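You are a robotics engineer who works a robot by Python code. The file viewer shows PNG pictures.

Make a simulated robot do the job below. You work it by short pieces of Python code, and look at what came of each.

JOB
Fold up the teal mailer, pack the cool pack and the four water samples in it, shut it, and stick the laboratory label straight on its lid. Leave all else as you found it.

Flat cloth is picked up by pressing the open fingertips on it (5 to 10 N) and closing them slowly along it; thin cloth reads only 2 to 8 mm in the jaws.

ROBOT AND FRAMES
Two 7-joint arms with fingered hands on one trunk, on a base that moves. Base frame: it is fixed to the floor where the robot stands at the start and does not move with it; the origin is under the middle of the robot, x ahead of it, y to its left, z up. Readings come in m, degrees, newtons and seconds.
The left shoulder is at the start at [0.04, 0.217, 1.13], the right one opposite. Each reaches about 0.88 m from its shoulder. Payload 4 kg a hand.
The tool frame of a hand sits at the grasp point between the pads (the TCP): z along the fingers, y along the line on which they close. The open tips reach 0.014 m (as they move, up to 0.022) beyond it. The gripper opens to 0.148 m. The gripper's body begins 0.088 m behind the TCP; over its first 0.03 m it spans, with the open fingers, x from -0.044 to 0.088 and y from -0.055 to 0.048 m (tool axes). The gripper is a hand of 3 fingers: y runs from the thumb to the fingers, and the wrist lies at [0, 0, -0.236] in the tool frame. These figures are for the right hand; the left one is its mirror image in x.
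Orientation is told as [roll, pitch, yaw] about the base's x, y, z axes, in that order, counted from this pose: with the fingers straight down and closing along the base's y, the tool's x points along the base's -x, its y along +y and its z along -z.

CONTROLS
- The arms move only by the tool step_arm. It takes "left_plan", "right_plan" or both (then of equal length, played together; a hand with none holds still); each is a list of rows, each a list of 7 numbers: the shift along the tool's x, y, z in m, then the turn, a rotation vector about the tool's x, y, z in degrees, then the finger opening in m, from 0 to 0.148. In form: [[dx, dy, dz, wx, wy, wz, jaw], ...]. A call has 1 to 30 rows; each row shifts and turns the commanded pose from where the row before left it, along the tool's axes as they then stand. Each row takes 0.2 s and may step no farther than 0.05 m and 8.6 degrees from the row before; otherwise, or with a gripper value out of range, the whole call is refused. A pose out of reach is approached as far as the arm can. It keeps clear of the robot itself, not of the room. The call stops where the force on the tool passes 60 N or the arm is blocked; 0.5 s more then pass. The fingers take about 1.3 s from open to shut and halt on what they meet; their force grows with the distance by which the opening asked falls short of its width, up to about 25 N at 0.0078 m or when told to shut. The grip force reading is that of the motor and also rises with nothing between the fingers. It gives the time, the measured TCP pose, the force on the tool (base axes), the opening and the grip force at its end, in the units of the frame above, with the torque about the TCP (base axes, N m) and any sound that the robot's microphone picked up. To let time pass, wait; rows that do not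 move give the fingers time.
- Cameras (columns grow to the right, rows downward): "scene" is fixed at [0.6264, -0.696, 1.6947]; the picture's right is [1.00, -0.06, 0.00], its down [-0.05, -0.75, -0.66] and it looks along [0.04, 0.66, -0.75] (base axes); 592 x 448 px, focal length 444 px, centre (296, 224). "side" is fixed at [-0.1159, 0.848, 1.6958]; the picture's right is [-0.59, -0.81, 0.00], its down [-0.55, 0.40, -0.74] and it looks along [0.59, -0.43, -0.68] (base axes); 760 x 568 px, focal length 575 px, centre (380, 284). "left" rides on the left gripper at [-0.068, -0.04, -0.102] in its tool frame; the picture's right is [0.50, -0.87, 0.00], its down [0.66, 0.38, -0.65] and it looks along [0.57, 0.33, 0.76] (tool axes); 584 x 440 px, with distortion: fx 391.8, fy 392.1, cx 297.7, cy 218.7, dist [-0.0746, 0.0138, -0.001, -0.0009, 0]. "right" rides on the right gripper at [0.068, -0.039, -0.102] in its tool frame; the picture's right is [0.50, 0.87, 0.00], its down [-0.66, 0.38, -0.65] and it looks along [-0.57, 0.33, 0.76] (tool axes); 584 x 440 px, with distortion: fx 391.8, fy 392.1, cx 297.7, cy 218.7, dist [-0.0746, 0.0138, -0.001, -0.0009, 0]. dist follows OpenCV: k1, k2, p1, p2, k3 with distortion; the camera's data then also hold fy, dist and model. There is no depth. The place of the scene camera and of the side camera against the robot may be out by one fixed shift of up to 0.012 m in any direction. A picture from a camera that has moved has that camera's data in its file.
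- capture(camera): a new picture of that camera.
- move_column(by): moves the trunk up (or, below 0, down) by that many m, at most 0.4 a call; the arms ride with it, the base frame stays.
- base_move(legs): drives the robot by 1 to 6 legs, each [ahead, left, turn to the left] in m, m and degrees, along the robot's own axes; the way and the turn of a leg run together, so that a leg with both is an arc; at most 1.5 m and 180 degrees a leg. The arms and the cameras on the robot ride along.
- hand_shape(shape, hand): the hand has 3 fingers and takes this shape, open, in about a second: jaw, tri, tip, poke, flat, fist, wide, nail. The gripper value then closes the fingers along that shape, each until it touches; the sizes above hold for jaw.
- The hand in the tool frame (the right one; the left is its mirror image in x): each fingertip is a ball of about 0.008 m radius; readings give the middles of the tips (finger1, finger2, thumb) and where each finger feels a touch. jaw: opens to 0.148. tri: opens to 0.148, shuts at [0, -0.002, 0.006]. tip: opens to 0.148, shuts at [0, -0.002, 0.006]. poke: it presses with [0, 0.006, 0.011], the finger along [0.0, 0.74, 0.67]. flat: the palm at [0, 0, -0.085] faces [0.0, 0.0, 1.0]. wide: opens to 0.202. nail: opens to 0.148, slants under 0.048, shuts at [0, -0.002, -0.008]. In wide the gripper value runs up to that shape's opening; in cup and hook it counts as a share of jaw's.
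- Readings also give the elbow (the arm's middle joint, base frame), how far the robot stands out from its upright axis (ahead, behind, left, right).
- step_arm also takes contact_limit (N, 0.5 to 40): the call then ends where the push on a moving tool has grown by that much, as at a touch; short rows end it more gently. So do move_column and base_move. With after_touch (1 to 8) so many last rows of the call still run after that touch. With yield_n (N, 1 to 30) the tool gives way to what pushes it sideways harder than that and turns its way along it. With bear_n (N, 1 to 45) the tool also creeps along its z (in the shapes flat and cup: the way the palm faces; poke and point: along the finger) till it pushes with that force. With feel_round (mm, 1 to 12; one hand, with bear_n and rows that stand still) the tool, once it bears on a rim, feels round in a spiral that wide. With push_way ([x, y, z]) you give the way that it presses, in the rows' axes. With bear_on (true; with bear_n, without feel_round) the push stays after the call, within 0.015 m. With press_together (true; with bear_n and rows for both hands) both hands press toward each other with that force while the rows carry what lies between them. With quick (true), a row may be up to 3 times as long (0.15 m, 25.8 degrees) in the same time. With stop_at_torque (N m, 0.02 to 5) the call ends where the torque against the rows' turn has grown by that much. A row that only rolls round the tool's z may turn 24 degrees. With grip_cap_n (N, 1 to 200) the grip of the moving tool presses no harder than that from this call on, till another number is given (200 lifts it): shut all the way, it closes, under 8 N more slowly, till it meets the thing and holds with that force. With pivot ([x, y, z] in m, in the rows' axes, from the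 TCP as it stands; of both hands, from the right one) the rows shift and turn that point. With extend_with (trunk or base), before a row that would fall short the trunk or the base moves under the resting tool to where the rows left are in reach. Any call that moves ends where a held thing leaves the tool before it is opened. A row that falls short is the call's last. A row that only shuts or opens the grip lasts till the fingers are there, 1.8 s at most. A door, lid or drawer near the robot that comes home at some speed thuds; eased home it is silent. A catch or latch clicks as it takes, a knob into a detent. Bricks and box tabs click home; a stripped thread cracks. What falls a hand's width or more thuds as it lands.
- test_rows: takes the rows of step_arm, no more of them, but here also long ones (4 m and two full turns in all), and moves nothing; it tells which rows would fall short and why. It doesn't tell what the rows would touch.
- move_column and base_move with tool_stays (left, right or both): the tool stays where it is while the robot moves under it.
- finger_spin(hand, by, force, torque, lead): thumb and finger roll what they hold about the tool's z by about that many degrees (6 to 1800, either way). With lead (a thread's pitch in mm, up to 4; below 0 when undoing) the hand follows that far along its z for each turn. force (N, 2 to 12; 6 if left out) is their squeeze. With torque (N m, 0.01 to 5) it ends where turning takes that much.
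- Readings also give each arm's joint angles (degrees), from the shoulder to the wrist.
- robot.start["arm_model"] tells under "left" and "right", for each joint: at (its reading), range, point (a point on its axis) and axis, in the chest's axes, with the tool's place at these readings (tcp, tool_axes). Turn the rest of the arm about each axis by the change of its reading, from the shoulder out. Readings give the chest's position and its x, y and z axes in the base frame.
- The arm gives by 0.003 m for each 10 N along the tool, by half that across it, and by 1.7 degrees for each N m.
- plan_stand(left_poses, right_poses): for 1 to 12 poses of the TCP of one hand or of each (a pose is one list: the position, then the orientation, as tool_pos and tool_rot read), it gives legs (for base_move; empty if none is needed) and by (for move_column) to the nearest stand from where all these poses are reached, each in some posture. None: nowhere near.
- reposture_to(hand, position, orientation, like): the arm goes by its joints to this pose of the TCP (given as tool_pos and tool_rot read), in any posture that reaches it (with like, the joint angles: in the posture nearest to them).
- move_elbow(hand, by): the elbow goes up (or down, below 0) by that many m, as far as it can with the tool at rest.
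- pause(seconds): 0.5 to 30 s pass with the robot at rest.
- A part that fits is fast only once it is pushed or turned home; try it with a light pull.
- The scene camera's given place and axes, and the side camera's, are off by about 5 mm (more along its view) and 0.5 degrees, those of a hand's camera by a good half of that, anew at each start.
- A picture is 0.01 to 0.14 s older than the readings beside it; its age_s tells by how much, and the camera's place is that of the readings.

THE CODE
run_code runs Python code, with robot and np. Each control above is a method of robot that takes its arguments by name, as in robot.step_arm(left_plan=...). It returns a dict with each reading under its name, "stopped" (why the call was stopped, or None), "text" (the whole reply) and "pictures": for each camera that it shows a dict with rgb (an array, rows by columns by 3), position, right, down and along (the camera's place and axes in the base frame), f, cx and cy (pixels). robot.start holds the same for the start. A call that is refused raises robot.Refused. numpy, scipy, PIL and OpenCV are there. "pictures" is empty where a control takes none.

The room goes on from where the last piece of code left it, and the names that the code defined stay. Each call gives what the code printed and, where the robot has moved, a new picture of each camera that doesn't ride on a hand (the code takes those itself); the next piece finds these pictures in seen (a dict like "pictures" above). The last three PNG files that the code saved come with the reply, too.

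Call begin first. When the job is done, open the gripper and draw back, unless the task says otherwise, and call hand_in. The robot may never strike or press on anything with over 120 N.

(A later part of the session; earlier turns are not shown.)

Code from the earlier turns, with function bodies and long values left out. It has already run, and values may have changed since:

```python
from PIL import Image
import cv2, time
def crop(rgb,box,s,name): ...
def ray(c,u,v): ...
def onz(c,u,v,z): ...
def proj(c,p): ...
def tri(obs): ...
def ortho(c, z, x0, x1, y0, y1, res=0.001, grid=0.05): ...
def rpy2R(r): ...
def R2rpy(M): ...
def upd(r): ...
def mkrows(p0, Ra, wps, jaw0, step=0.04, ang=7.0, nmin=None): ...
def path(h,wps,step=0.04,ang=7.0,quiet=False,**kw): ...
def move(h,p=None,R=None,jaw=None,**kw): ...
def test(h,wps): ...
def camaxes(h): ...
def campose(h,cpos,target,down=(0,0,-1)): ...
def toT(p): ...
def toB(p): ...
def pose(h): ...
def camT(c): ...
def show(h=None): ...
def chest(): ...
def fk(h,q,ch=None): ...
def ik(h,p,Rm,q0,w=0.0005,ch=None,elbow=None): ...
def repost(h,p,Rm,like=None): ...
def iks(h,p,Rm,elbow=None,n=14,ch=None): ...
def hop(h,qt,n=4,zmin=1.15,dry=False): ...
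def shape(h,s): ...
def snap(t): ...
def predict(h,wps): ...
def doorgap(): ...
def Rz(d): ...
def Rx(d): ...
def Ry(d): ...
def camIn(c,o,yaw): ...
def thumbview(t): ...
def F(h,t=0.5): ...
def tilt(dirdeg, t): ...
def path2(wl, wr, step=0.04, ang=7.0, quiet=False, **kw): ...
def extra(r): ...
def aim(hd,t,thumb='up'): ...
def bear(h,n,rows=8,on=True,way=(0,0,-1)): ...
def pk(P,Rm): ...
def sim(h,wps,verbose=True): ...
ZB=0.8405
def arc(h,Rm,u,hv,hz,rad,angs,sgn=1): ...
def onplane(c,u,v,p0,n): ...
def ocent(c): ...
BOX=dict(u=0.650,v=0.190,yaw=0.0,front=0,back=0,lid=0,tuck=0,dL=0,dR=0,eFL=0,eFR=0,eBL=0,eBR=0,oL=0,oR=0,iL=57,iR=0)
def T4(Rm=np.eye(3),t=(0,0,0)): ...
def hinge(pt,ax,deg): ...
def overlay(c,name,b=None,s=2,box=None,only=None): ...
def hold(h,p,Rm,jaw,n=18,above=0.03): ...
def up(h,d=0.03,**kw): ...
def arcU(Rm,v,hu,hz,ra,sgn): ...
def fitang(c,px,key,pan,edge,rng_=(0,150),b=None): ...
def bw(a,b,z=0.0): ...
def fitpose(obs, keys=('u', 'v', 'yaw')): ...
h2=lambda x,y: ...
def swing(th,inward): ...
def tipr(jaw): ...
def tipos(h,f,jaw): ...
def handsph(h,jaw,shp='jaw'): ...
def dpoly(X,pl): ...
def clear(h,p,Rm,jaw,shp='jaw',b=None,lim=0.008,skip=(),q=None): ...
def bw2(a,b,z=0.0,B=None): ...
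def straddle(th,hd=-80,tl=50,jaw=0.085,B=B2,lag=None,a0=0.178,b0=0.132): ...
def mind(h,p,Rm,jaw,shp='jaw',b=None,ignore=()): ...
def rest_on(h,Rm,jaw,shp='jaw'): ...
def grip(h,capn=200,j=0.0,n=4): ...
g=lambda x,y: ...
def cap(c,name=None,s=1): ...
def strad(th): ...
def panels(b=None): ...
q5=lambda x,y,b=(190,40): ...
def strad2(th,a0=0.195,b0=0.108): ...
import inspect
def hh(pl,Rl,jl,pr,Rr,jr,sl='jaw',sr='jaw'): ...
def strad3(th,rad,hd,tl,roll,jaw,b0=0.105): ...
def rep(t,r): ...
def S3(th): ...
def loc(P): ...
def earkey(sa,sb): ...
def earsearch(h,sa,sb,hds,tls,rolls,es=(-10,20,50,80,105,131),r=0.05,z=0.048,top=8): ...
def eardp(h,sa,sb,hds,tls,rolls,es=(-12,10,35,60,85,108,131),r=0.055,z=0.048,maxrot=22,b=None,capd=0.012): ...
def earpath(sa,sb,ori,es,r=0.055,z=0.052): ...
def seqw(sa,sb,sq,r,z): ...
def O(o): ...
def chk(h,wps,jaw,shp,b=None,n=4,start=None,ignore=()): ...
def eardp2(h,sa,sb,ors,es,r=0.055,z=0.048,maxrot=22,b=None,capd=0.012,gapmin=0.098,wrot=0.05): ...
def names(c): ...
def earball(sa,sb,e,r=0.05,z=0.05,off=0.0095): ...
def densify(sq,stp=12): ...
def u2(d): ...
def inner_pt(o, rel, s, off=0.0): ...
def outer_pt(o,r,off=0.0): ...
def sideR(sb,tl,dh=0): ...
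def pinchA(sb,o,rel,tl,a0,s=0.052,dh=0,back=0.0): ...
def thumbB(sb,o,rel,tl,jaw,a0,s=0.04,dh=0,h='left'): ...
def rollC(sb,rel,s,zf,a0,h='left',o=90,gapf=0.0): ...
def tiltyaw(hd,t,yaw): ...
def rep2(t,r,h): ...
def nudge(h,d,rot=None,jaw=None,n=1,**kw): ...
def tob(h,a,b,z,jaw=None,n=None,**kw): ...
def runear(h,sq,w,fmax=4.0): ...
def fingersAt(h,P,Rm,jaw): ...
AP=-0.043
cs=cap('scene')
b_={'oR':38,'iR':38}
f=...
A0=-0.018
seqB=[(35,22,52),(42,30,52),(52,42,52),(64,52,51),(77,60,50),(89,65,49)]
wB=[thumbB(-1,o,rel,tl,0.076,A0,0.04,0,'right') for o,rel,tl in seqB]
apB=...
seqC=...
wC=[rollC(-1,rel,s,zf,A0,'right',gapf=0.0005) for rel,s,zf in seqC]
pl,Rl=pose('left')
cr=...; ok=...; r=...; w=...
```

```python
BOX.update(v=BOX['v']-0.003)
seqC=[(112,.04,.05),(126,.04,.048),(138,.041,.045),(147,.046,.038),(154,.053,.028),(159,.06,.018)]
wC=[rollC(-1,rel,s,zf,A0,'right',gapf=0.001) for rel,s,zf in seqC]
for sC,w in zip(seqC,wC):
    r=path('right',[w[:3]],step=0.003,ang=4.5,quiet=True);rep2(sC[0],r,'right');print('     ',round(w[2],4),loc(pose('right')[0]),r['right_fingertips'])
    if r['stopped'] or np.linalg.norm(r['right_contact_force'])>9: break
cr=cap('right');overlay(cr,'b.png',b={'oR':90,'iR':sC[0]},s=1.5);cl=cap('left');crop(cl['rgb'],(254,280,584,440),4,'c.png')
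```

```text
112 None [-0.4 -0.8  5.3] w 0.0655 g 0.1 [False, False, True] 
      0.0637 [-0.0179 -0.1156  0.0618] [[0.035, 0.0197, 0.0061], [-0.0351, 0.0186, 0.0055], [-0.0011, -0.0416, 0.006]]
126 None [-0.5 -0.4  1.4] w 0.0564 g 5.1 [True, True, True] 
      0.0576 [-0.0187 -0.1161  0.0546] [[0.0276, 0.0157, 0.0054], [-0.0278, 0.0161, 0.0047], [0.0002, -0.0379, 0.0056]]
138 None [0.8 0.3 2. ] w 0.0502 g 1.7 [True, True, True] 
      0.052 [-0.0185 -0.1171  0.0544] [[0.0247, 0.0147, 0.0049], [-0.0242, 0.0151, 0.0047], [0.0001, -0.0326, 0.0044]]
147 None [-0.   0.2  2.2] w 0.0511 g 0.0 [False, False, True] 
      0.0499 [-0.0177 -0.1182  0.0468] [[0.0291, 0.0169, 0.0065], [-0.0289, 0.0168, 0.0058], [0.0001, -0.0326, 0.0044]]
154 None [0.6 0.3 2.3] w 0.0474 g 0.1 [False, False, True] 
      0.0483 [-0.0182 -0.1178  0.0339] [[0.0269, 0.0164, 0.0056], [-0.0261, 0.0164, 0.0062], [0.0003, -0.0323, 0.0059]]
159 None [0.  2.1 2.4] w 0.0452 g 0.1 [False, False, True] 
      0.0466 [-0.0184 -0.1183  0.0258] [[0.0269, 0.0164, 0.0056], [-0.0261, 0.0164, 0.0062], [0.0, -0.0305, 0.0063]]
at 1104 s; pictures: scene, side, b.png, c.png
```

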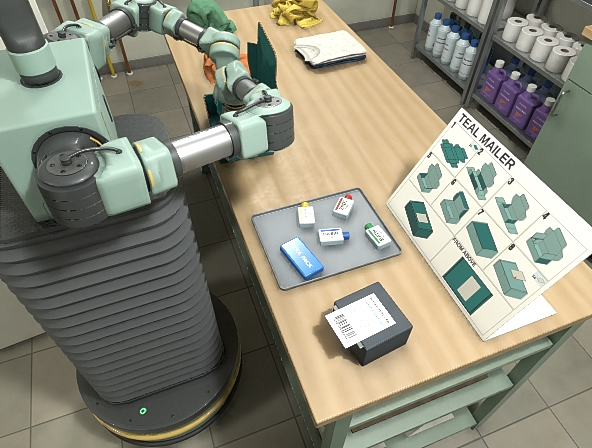

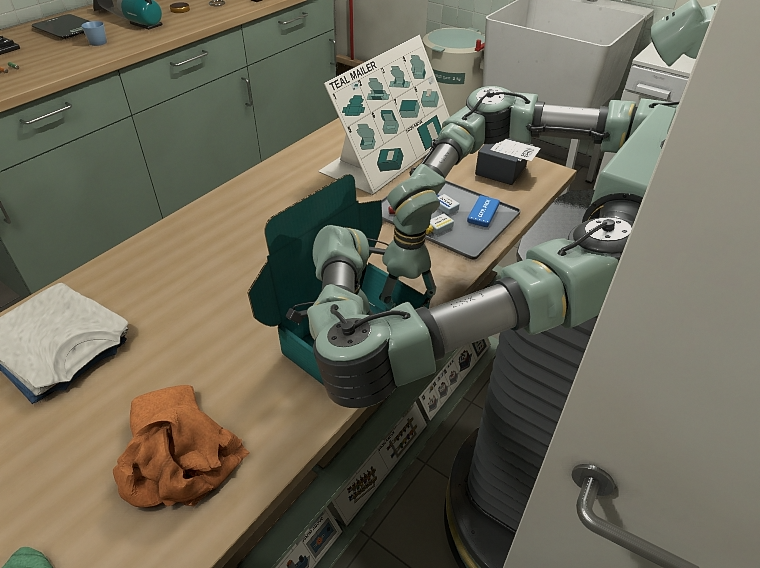

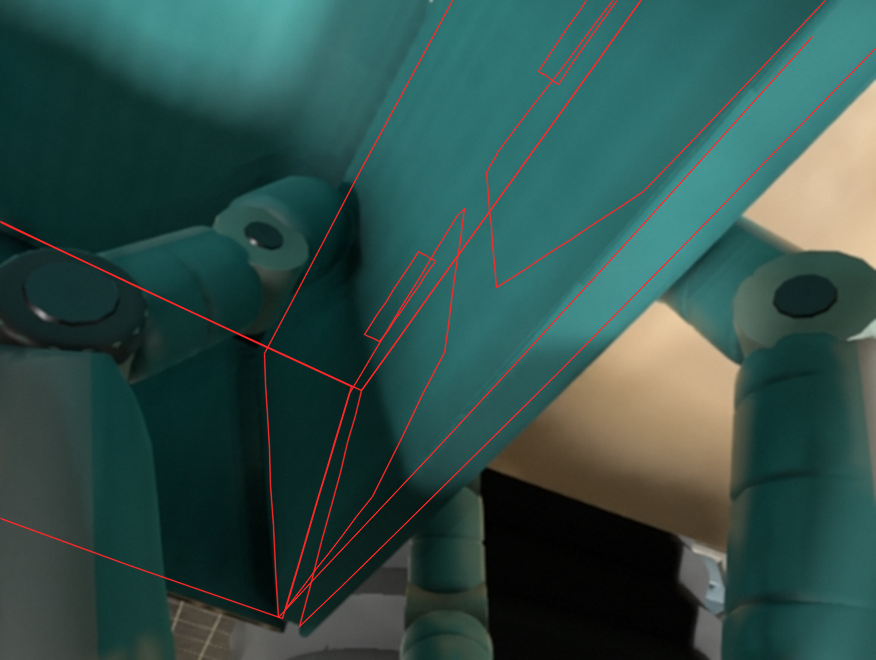

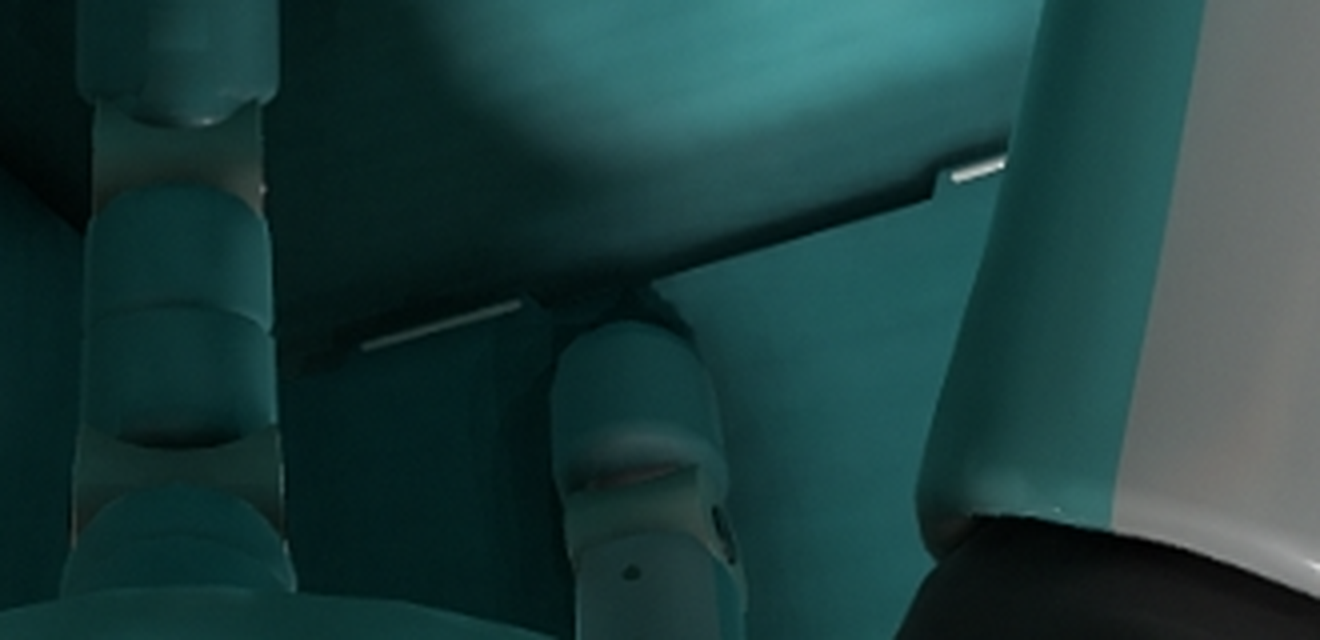

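```python
eb=Rz(BOX['yaw'])@np.array([0,1,0])
r=nudge('right',[0,0,-0.003],jaw=0.041);rep2('dn',r,'right')
for j,db in ((0.035,0.001),(0.03,0.0012),(0.025,0.0012),(0.02,0.0012),(0.014,0.001)):
    r=nudge('right',-eb*db,jaw=j,grip_cap_n=200);rep2(j,r,'right');print('    ',loc(pose('right')[0]),r['right_fingertips'])
    if np.linalg.norm(r['right_contact_force'])>14: break
cl=cap('left');crop(cl['rgb'],(254,280,584,440),4,'c.png');cr=cap('right','a.png',1.5)
```

```text
dn None [-0.2  0.3  1.8] w 0.0436 g 7.9 [True, True, True] 
0.035 None [0.5 0.3 0.9] w 0.0343 g 3.0 [True, True, True] 
     [-0.0188 -0.1199  0.0227] [[0.013, 0.0118, 0.0017], [-0.0127, 0.0112, 0.0027], [0.0006, -0.025, 0.0058]]
0.03 None [-0.5  0.7  3.6] w 0.0303 g 6.2 [True, True, True] 
     [-0.0186 -0.1203  0.0226] [[0.007, 0.01, 0.0009], [-0.0072, 0.0105, 0.0007], [-0.0005, -0.0236, 0.0054]]
0.025 None [-0.4  3.   0.4] w 0.0295 g 14.7 [True, True, True] 
     [-0.0169 -0.1211  0.0227] [[0.0081, 0.0091, 0.001], [-0.0085, 0.009, 0.0003], [-0.0003, -0.0228, 0.0042]]
0.02 None [-0.4  0.5 -0.3] w 0.0225 g 13.8 [False, False, True] 
     [-0.0172 -0.1236  0.0208] [[0.0053, 0.0059, 0.0001], [-0.0051, 0.0065, -0.0001], [-0.0004, -0.0138, 0.003]]
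0.014 None [-1.6  2.   2. ] w 0.0203 g 19.9 [False, False, True] 
     [-0.0177 -0.1238  0.0218] [[0.005, 0.0058, 0.0007], [-0.0047, 0.0063, 0.0008], [0.0002, -0.015, 0.0044]]
at 1112 s; pictures: scene, side, c.png, a.png
```

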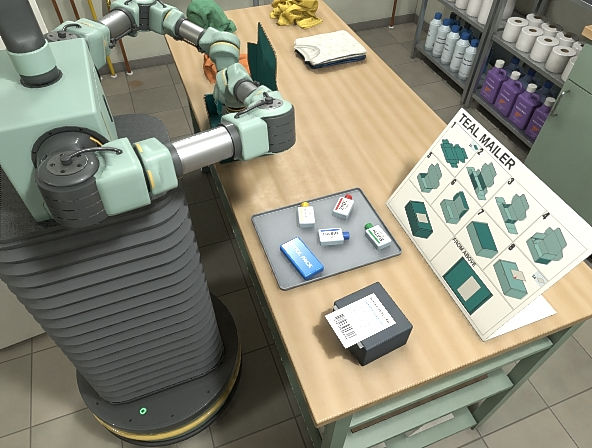

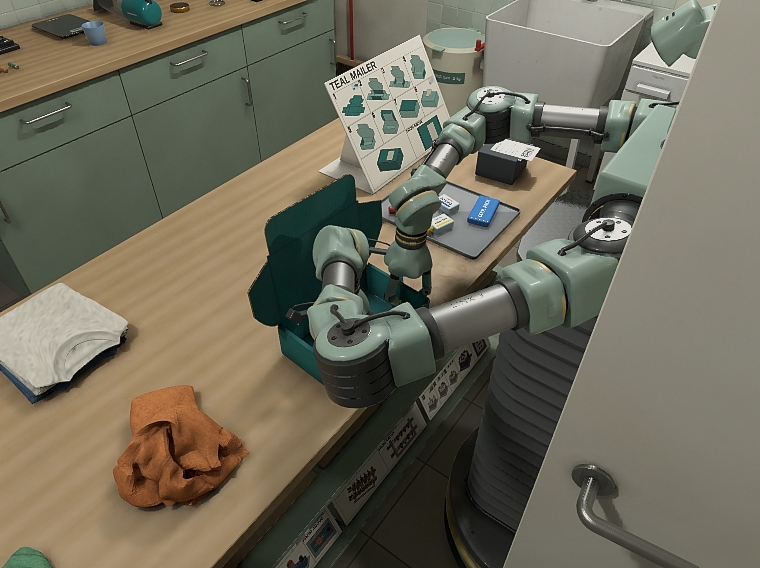

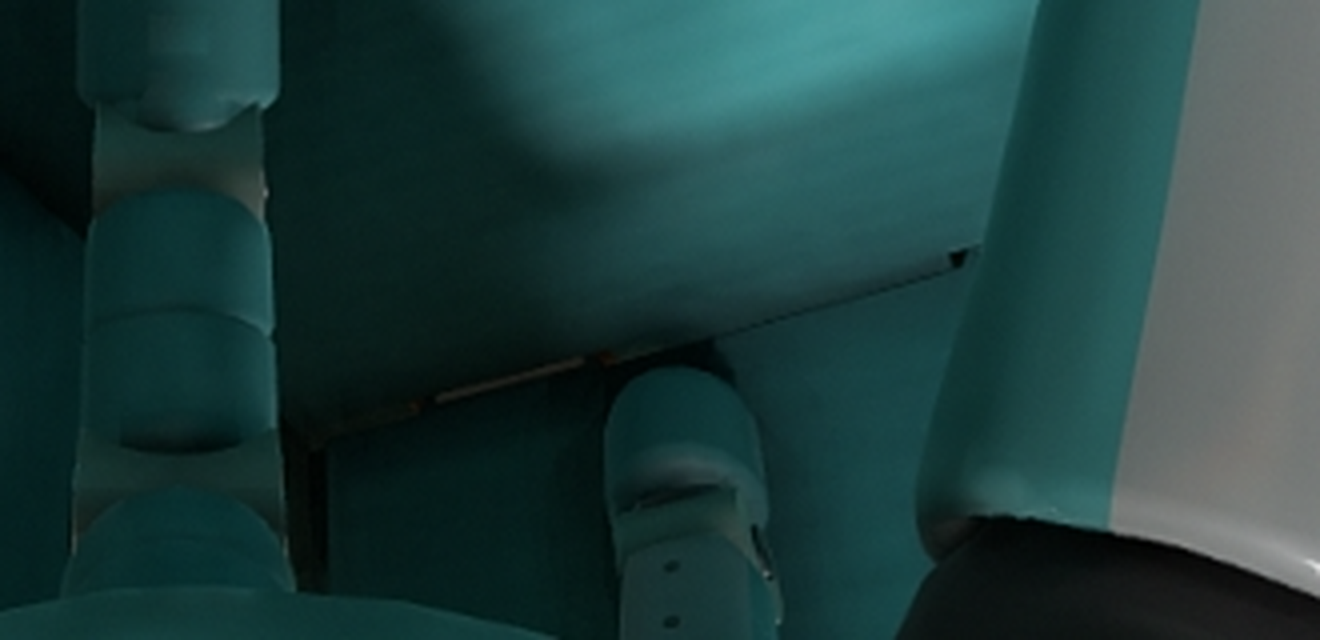

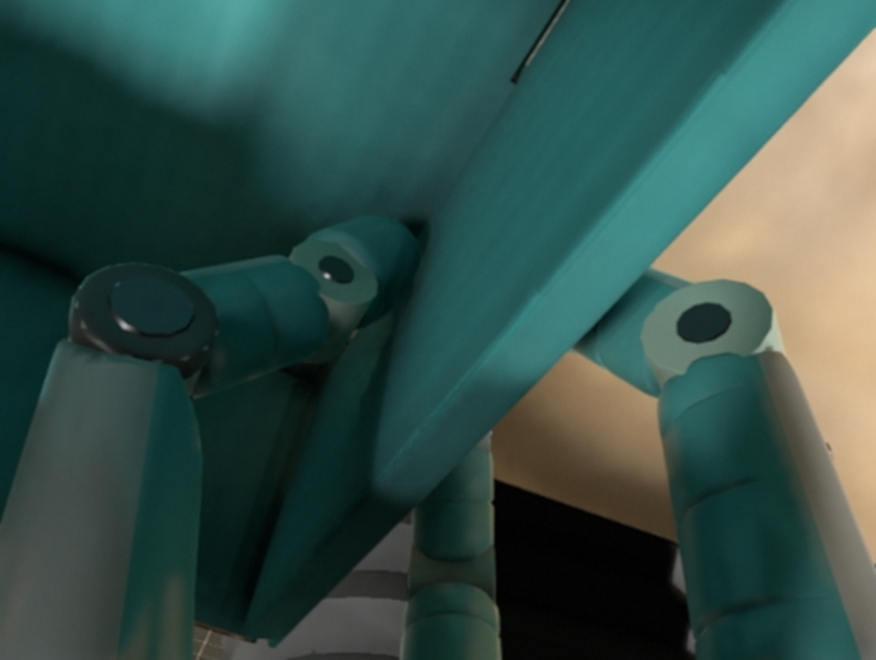

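```python
r=nudge('right',[0,0,0],jaw=0.0);rep2('shut',r,'right')
for j in (0.026,0.034,0.046):
    r=nudge('right',eb*0.0007,jaw=j);rep2(j,r,'right');print('    ',r['right_fingertips'])
cl=cap('left');crop(cl['rgb'],(254,280,584,440),4,'c.png');cr=cap('right','a.png',2)
```

```text
shut None [-1.   1.7  0.3] w 0.0201 g 24.9 [False, False, True] 
0.026 None [0.1 0.5 0.9] w 0.0243 g 0.1 [True, True, False] heard: click, click
     [[0.0076, 0.0066, 0.001], [-0.0078, 0.0072, 0.0015], [0.0008, -0.018, 0.0041]]
0.034 None [-0.1  0.1  0.4] w 0.0344 g 0.0 [] 
     [[0.0208, 0.0114, 0.0055], [-0.0209, 0.012, 0.0049], [0.0001, -0.0253, 0.0057]]
0.046 None [ 0.4 -0.1 -0.1] w 0.0472 g 0.2 [] 
     [[0.0271, 0.0166, 0.0059], [-0.0271, 0.0146, 0.0056], [0.0002, -0.0309, 0.0054]]
at 1116 s; pictures: scene, side, c.png, a.png
```

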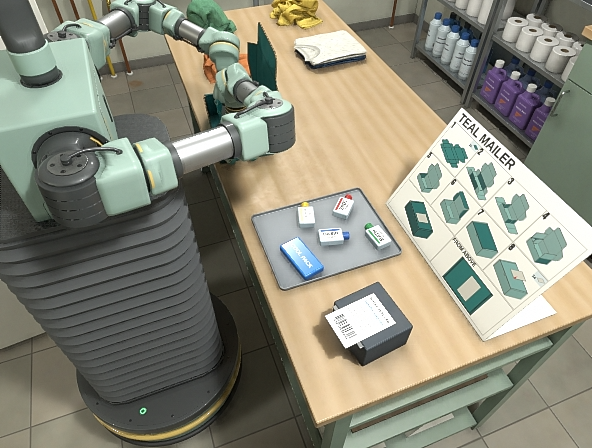

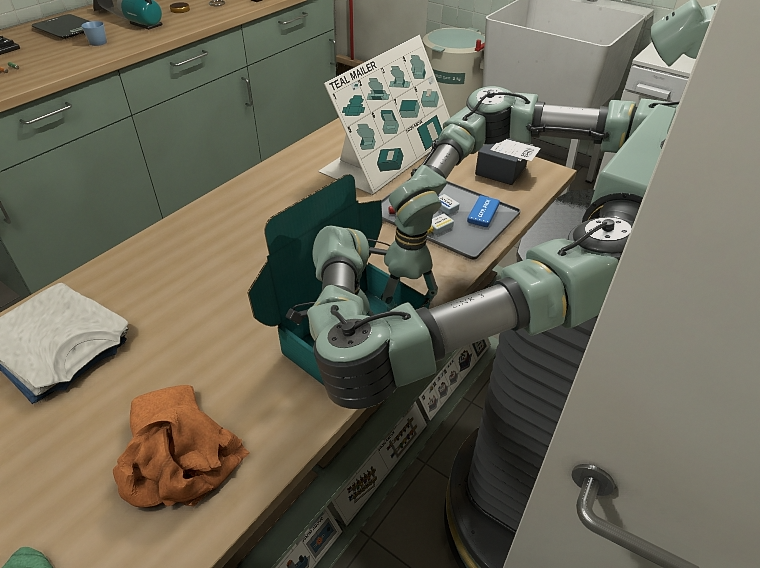

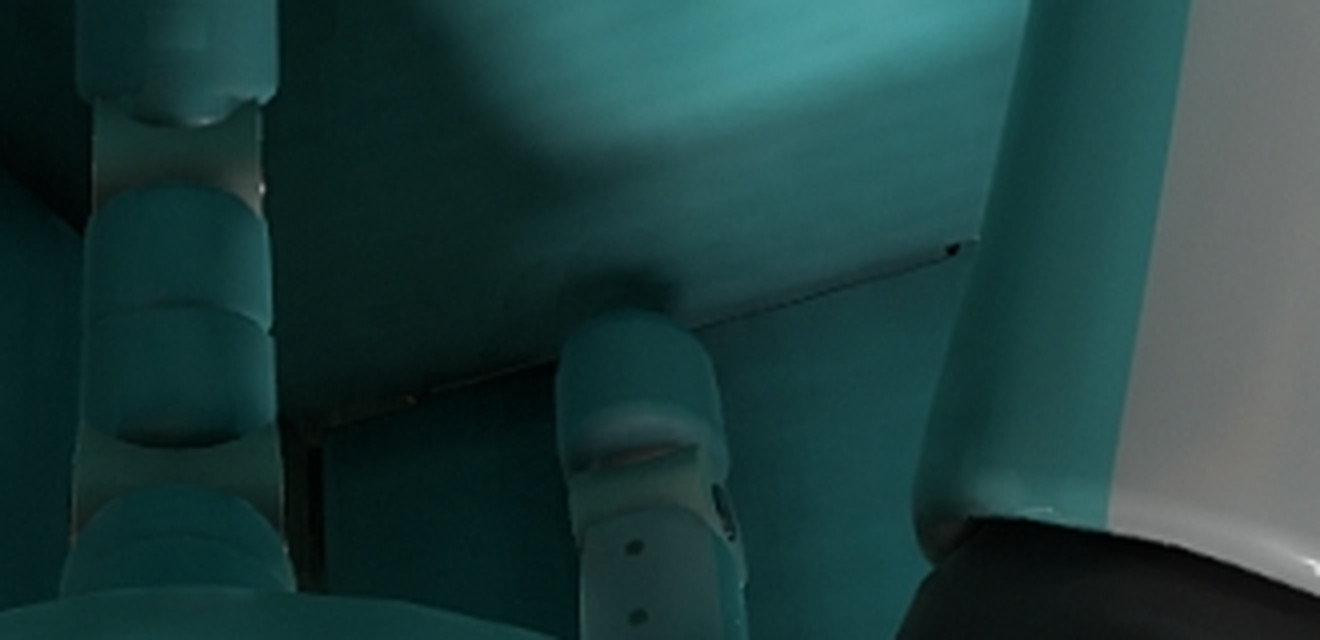

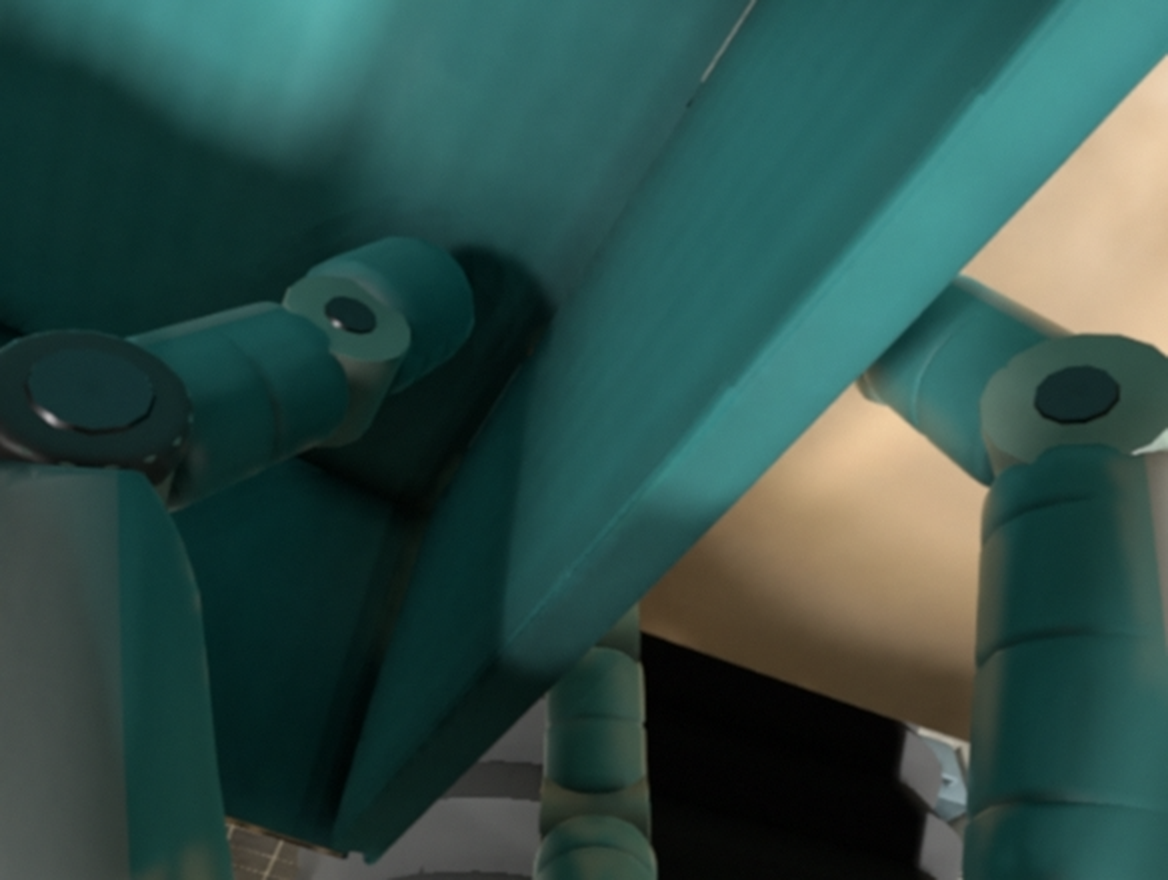

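```python
r=tob('right',A0,-0.121,0.13,n=9);rep2('up',r,'right')
BOX.update(oR=90,iR=180,eFR=90,eBR=90,back=87,front=88)
r=up('left',0.03);pl,Rl=pose('left');path('left',[(bw(-0.025,0.045,0.13),Rl)],step=0.02)
Rc=rpy2R((0,0,150))
cp,Rc=campose('right',np.array([0.70,-0.215,1.17]),np.array([0.725,-0.215,0.85]),down=(-1,0,0));print(cp,R2rpy(Rc))
wr=[(bw(-0.03,-0.25,0.17),rpy2R((0,0,174)),0.12),(cp,Rc,0.148)];sim('right',wr)
cl=cap('left');overlay(cl,'a.png',s=2)
```

```text
up None [ 0.4 -0.6  0. ] w 0.0472 g 0.1 [] 
L p [0.6132 0.2886 0.9727] r [-0.2  0.1 84.5] F [-0.2 -0.2  0.3] w 0.0694 g 0.1 el [0.42 0.5  1.2 ] q [  92   66  -88  120 -125  114   12]
[ 0.7173 -0.2147  1.0425] [-26.8254  37.9177 140.5262]
   q [ 104    9  -94  111 -108  100  -14] el [ 0.6  -0.28  1.28] err 0.000
   q [ 107   44 -107  136 -160   97    9] el [ 0.52 -0.49  1.27] err 0.000
  worst 0.000 doorgap 9.000 | every row is in reach
at 1121 s; pictures: scene, side, a.png
```

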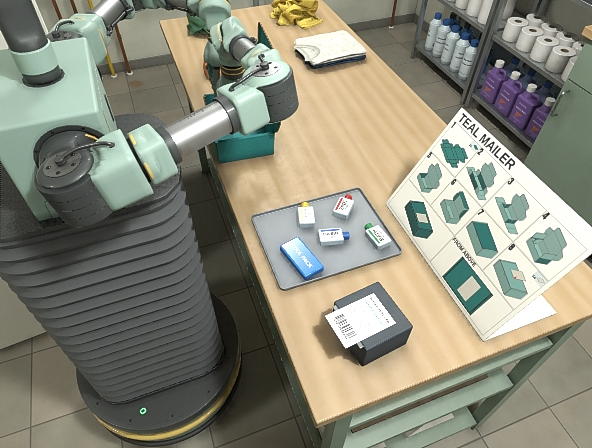

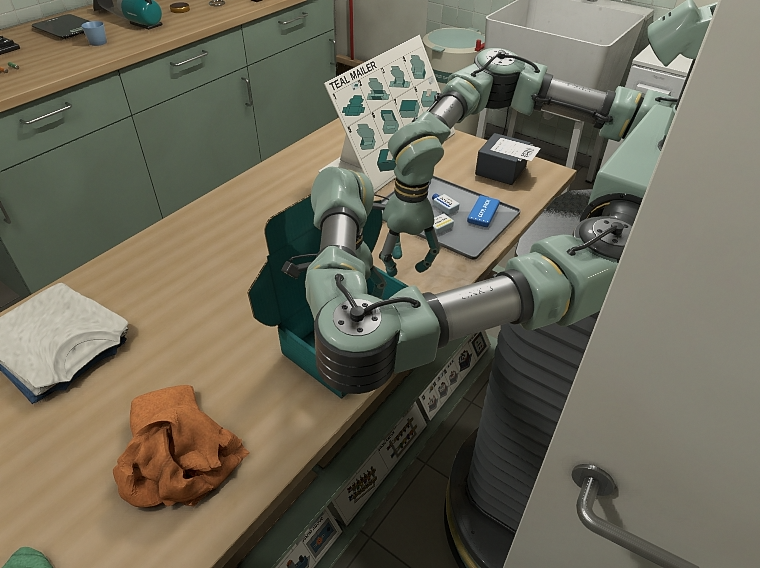

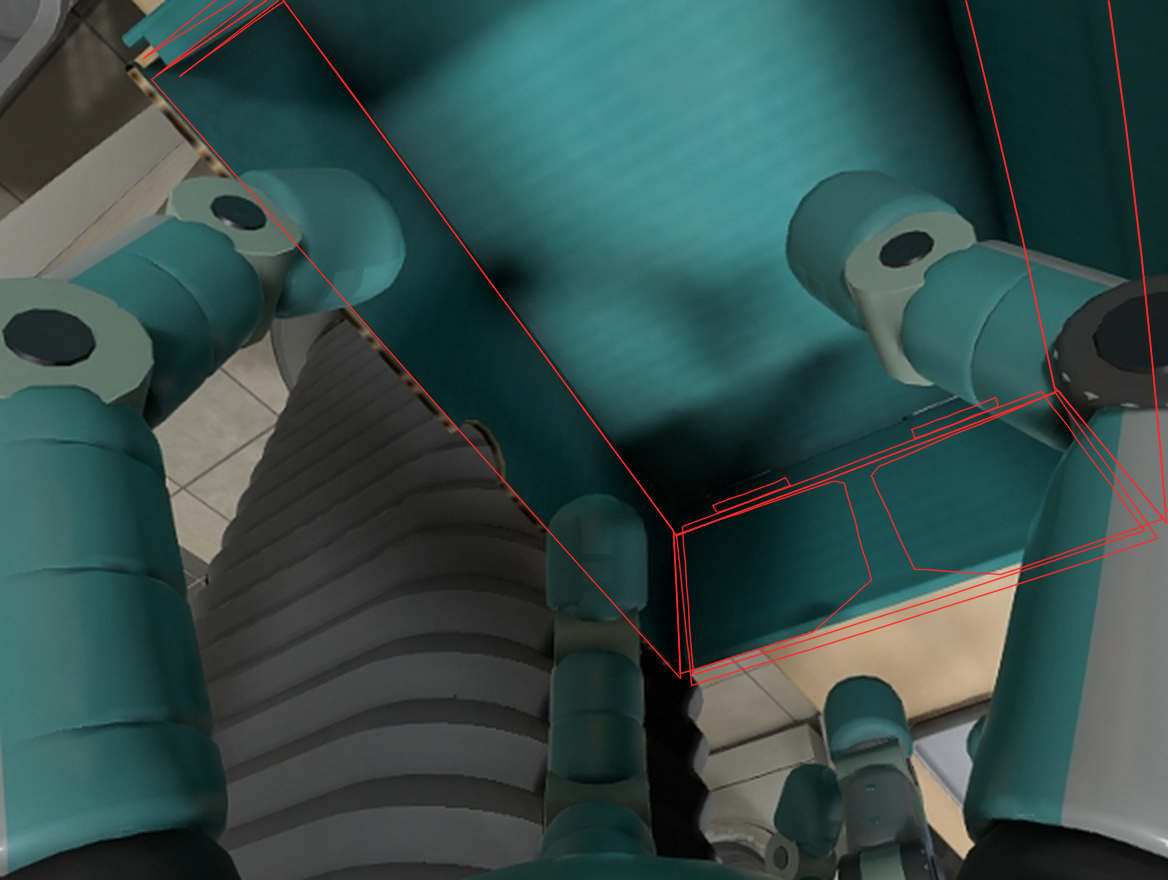

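```python
pl,Rl=pose('left');path('left',[(pl+[-0.01,0.0,0.03],Rl),(np.array([0.63,0.37,1.03]),tiltyaw(-120,12,84))],step=0.02,quiet=True);print(doorgap())
Rw=rpy2R((0,0,180+BOX['yaw']))
r=path('right',[(bw(-0.014,-0.1225,0.11),Rw,0.047),(bw(-0.014,-0.1225,0.057),Rw,0.047)],step=0.008,contact_limit=4)
if not r['stopped']:
    nudge('right',-eb*0.001,jaw=0.025);grip('right',12,0.0,2);print(F('right'))
    p0,R_0=pose('right');Rn=Rz(6)@R_0
    tgt=np.array([0.645-0.014,0.075-0.124,p0[2]])
    r=path('right',[(tgt,Rn)],step=0.008);print(F('right'))
    nudge('right',[0,0,0],jaw=0.047,n=3);up('right',0.075)
cs=cap('scene');cd=cap('side');cr=cap('right');crop(cd['rgb'],(280,130,540,380),4,'a.png')
```

```text
0.116
R p [0.6045 0.1213 0.9015] r [ -0.2   0.  173.9] F [-0.1  0.   0.4] w 0.0478 g 0.0 el [ 0.59 -0.16  1.2 ] q [  93  -12 -102   84 -114   92  -16]
  grip right 0.0208 12.1 [[0.0074, 0.0001, 0.0023], [-0.0075, 0.0006, 0.0021], [0.0001, -0.0097, 0.0039]] 
[-0.12 -0.7   0.4 ]
R p [ 0.6301 -0.0481  0.9018] r [ -0.5   0.2 179.6] F [-1.3  0.9  0.7] w 0.0192 g 11.8 el [ 0.6  -0.32  1.22] q [  96   14 -106  107 -115   87  -23]
[-0.44 -0.38  0.4 ]
at 1139 s; pictures: scene, side, a.png
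```

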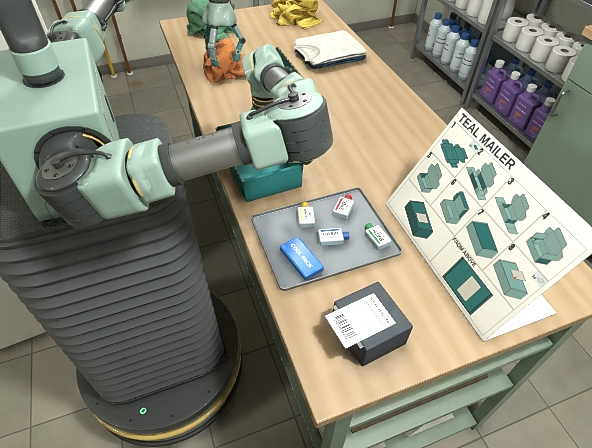

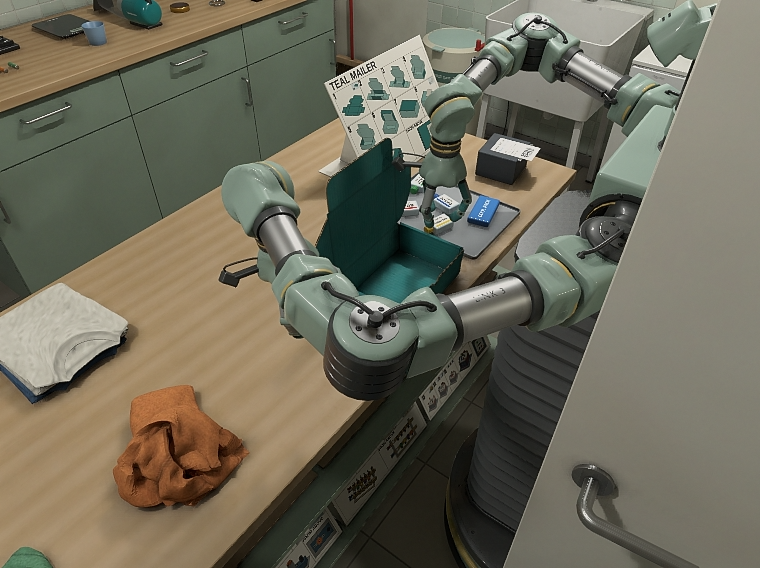

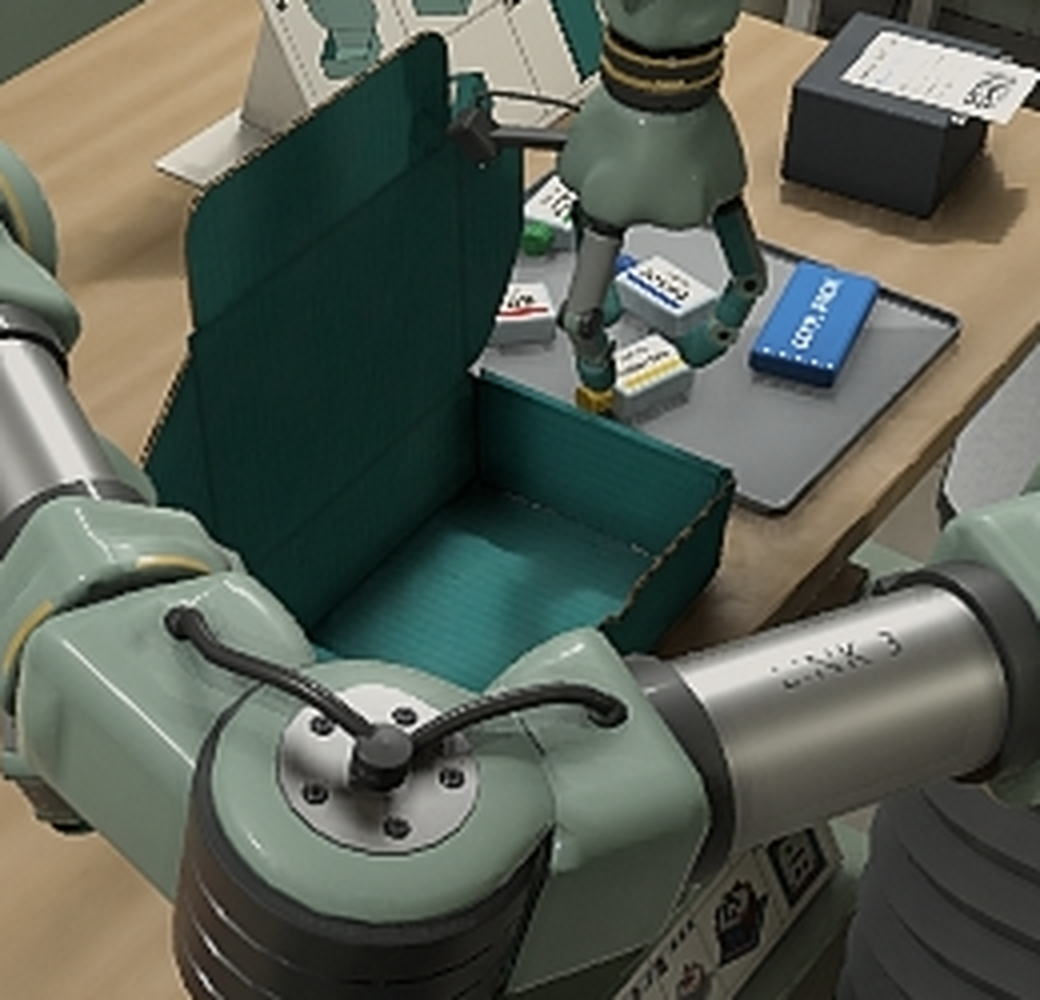

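```python
BOX.update(u=0.645,v=0.075,yaw=0)
cp,Rc=campose('right',np.array([0.66,-0.215,1.16]),np.array([0.69,-0.215,0.85]),down=(-1,0,0))
cp2,Rc2=campose('right',np.array([0.60,-0.30,1.12]),np.array([0.70,-0.24,0.85]),down=(-1,0,0))
wr=[(np.array([0.60,-0.13,1.02]),rpy2R((0,0,174)),0.1),(cp,Rc,0.148)];chk('right',wr,0.047,'jaw');sim('right',wr+[(cp2,Rc2)])
path('right',wr,step=0.025);t1=cap('right','a.png',2)
path('right',[(cp2,Rc2)],step=0.025);t2=cap('right','b.png',2)
cs=cap('scene');Image.fromarray(ortho(cs,ZB+0.028,0.53,0.9,-0.4,-0.05,res=0.0004,grid=0.05)).save('c.png')
```

```text
tuck/cam:19 | dR/th.tip:43
   q [ 109   28 -100  119 -105   97  -26] el [ 0.56 -0.4   1.29] err 0.000
   q [ 112   42 -114  142 -162   99   17] el [ 0.52 -0.48  1.28] err 0.005
   q [  27   63  -26  142 -162   79  -19] el [ 0.35 -0.58  1.04] err 0.035
  worst 0.035 doorgap 9.000 | right hand would fall short: row 3 (row 3: joint 4, 5 at its end (1 is at the shoulder); short by 0.071 m and 19.0 degrees; the last pose is in reach with the trunk moved by -0.25 m; with extend_with the robot looks for a place from which the rows are in reach
R p [ 0.6799 -0.2127  1.033 ] r [-27.3  39.  140.5] F [0.3 0.3 0.1] w 0.1481 g 0.1 el [ 0.52 -0.48  1.3 ] q [ 115   40 -118  145 -164   98   22]
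  > right hand out of reach, approached as far as the arm can: row 1 (row 1: joint 4, 5 at its end (1 is at the shoulder); short by 0.024 m and 6.0 degrees)
R p [ 0.6801 -0.2131  1.0329] r [-27.3  38.7 140.5] F [-0.2 -0.  -0.1] w 0.1481 g 0.0 el [ 0.52 -0.48  1.3 ] q [ 115   40 -118  144 -164   98   22]
at 1143 s; pictures: scene, side, a.png, b.png, c.png
```

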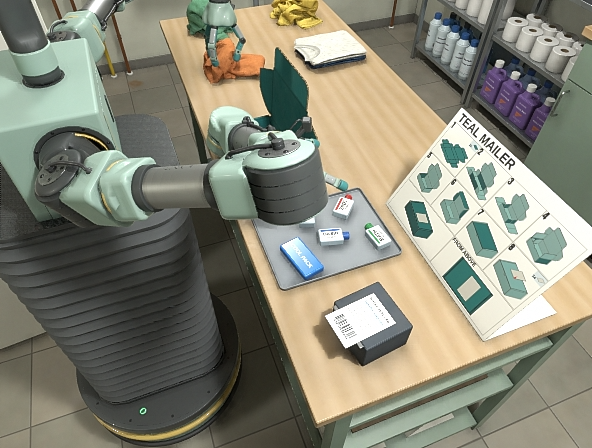

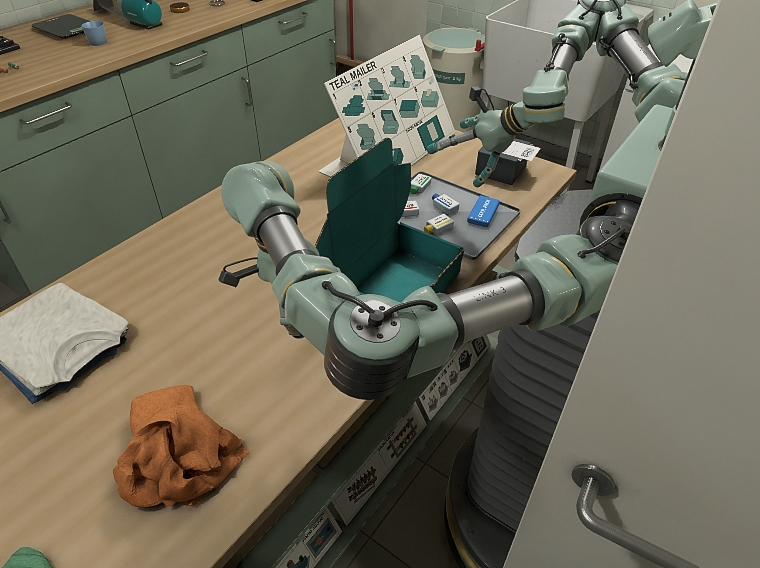

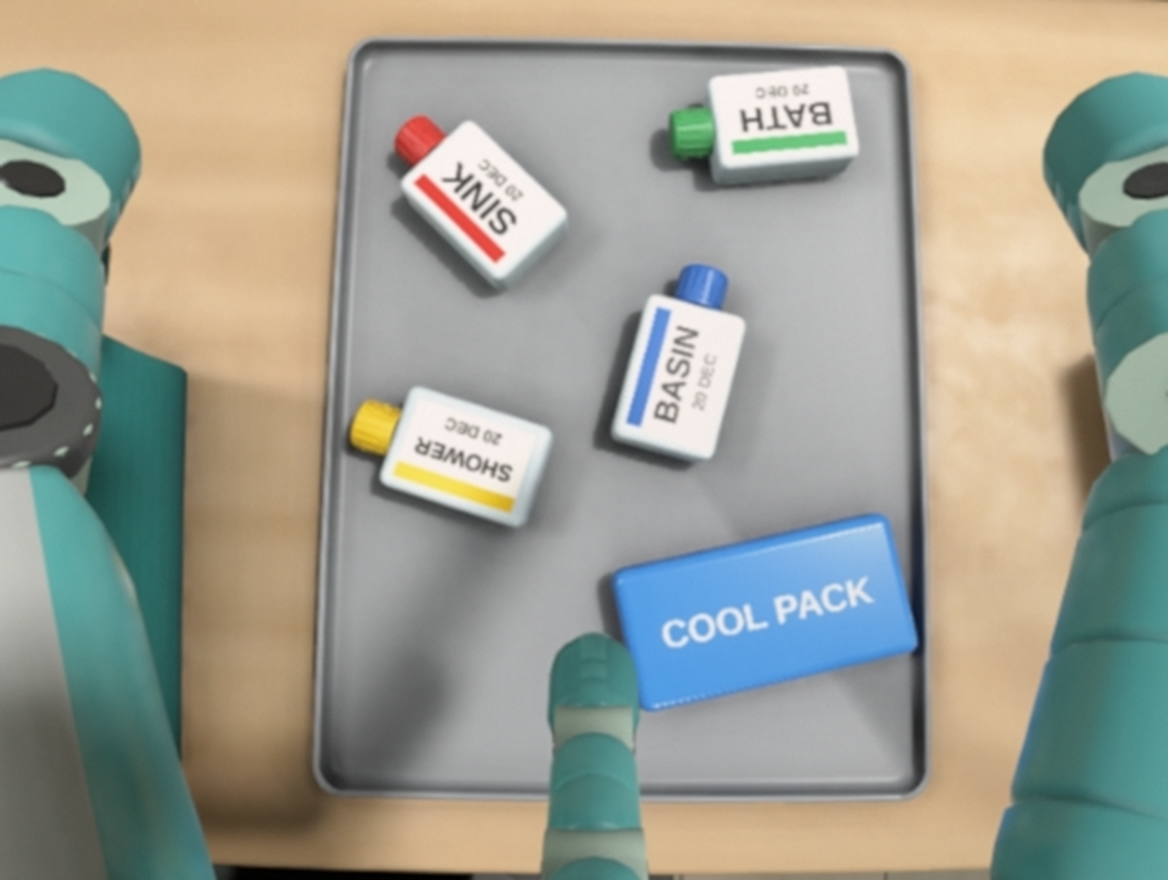

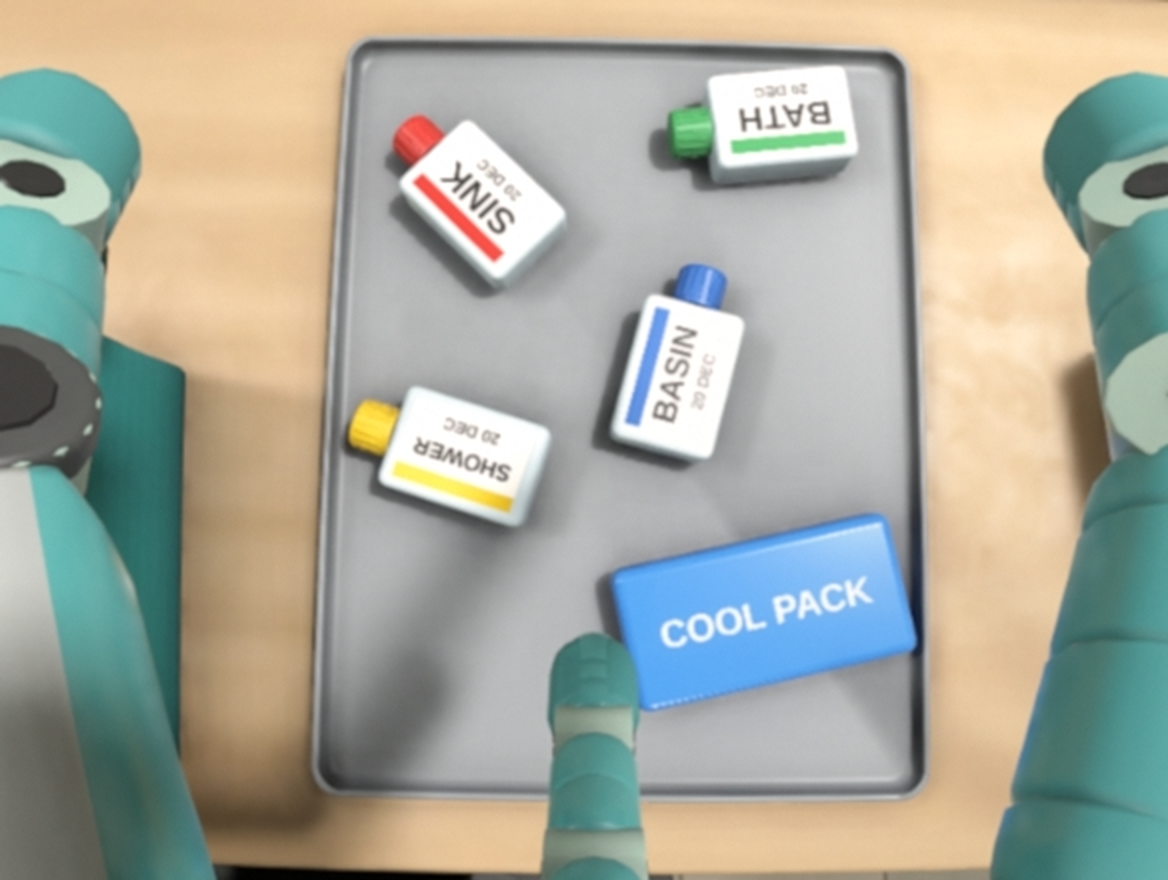

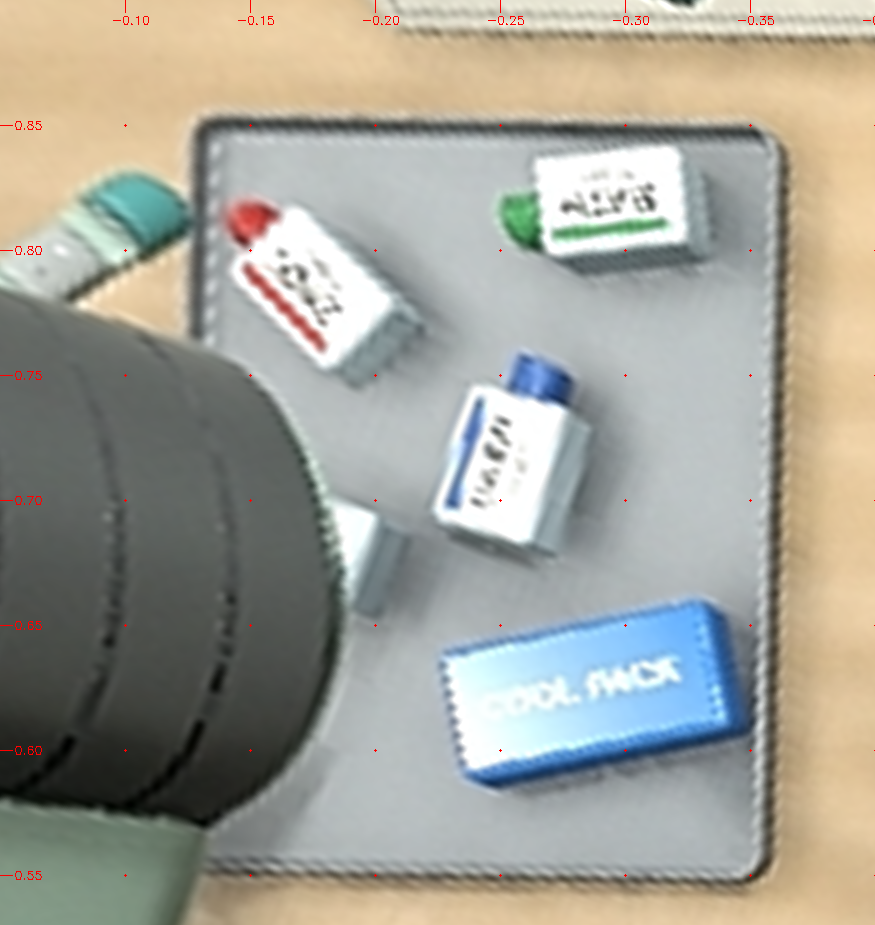

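```python
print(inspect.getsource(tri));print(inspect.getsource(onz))
top={'pack':[(613,572),(885,512),(918,650),(645,712)],'basin':[(650,293),(746,318),(709,462),(611,437)],'shower':[(412,386),(549,428),(518,527),(378,484)],'sink':[(467,118),(567,210),(499,282),(399,187)],'bath':[(708,75),(846,64),(860,155),(719,168)]}
cd=cap('side');cs=cap('scene')
def drawq(c,Q,box,s,name):
    im=np.array(Image.fromarray(c['rgb']).crop(box).resize(((box[2]-box[0])*s,(box[3]-box[1])*s),Image.LANCZOS)).copy()
    for q,col in Q: cv2.polylines(im,[np.round((proj(c,q)-box[:2])*s).astype(np.int32)],True,col,1,cv2.LINE_AA)
    Image.fromarray(im).save(name)
Q=[]
for k,px in top.items():
    for zz,col in ((0.02,(255,0,0)),(0.03,(0,160,0))):
        q=np.array([onz(t1,(x/2,y/2),ZB+zz) for x,y in px]);Q.append((q,col))
        print(k,zz,q.mean(0).round(4),np.linalg.norm(q-np.roll(q,-1,0),axis=1).round(4))
drawq(cs,Q,(270,185,400,285),9,'a.png');drawq(cd,Q,(400,165,515,245),9,'b.png')
```

```text
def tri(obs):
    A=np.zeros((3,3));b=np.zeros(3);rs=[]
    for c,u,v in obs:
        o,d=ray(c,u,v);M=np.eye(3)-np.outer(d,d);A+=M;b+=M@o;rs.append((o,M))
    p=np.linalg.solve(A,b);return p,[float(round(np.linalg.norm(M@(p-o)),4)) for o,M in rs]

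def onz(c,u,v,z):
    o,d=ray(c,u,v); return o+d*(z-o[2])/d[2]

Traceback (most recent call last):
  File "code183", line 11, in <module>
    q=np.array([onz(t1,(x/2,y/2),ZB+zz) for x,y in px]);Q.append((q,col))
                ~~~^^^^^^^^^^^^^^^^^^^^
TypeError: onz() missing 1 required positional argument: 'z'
at 1143 s; pictures: none, as the robot has not moved
```

```python
Q=[]
for k,px in top.items():
    for zz,col in ((0.02,(255,0,0)),(0.03,(0,160,0))):
        q=np.array([onz(t1,x/2,y/2,ZB+zz) for x,y in px]);Q.append((q,col))
        print(k,zz,q.mean(0).round(4),np.linalg.norm(q-np.roll(q,-1,0),axis=1).round(4))
drawq(cs,Q,(270,185,400,285),9,'a.png');drawq(cd,Q,(400,165,515,245),9,'b.png')
print([onz(t1,x/2,y/2,ZB+0.01).round(3) for x,y in [(348,40),(910,50),(928,798),(314,795)]])
```

```text
pack 0.02 [ 0.6243 -0.2791  0.8605] [0.107  0.0538 0.1066 0.0535]
pack 0.03 [ 0.6256 -0.2769  0.8705] [0.1034 0.052  0.103  0.0517]
basin 0.02 [ 0.7138 -0.2465  0.8605] [0.0387 0.0583 0.0387 0.0585]
basin 0.03 [ 0.7121 -0.2453  0.8705] [0.0374 0.0563 0.0374 0.0566]
shower 0.02 [ 0.683  -0.1639  0.8605] [0.0555 0.0395 0.0562 0.0398]
shower 0.03 [ 0.6823 -0.1655  0.8705] [0.0536 0.0381 0.0543 0.0384]
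sink 0.02 [ 0.7854 -0.1692  0.8605] [0.0562 0.0395 0.0564 0.0394]
sink 0.03 [ 0.7812 -0.1707  0.8705] [0.0543 0.0382 0.0545 0.0381]
bath 0.02 [ 0.8217 -0.2903  0.8605] [0.0576 0.0398 0.0579 0.0402]
bath 0.03 [ 0.8163 -0.2877  0.8705] [0.0557 0.0385 0.056  0.0388]
[array([ 0.861, -0.109,  0.85 ]), array([ 0.858, -0.349,  0.85 ]), array([ 0.55 , -0.345,  0.85 ]), array([ 0.552, -0.105,  0.85 ])]
at 1143 s; pictures: a.png, b.png
```

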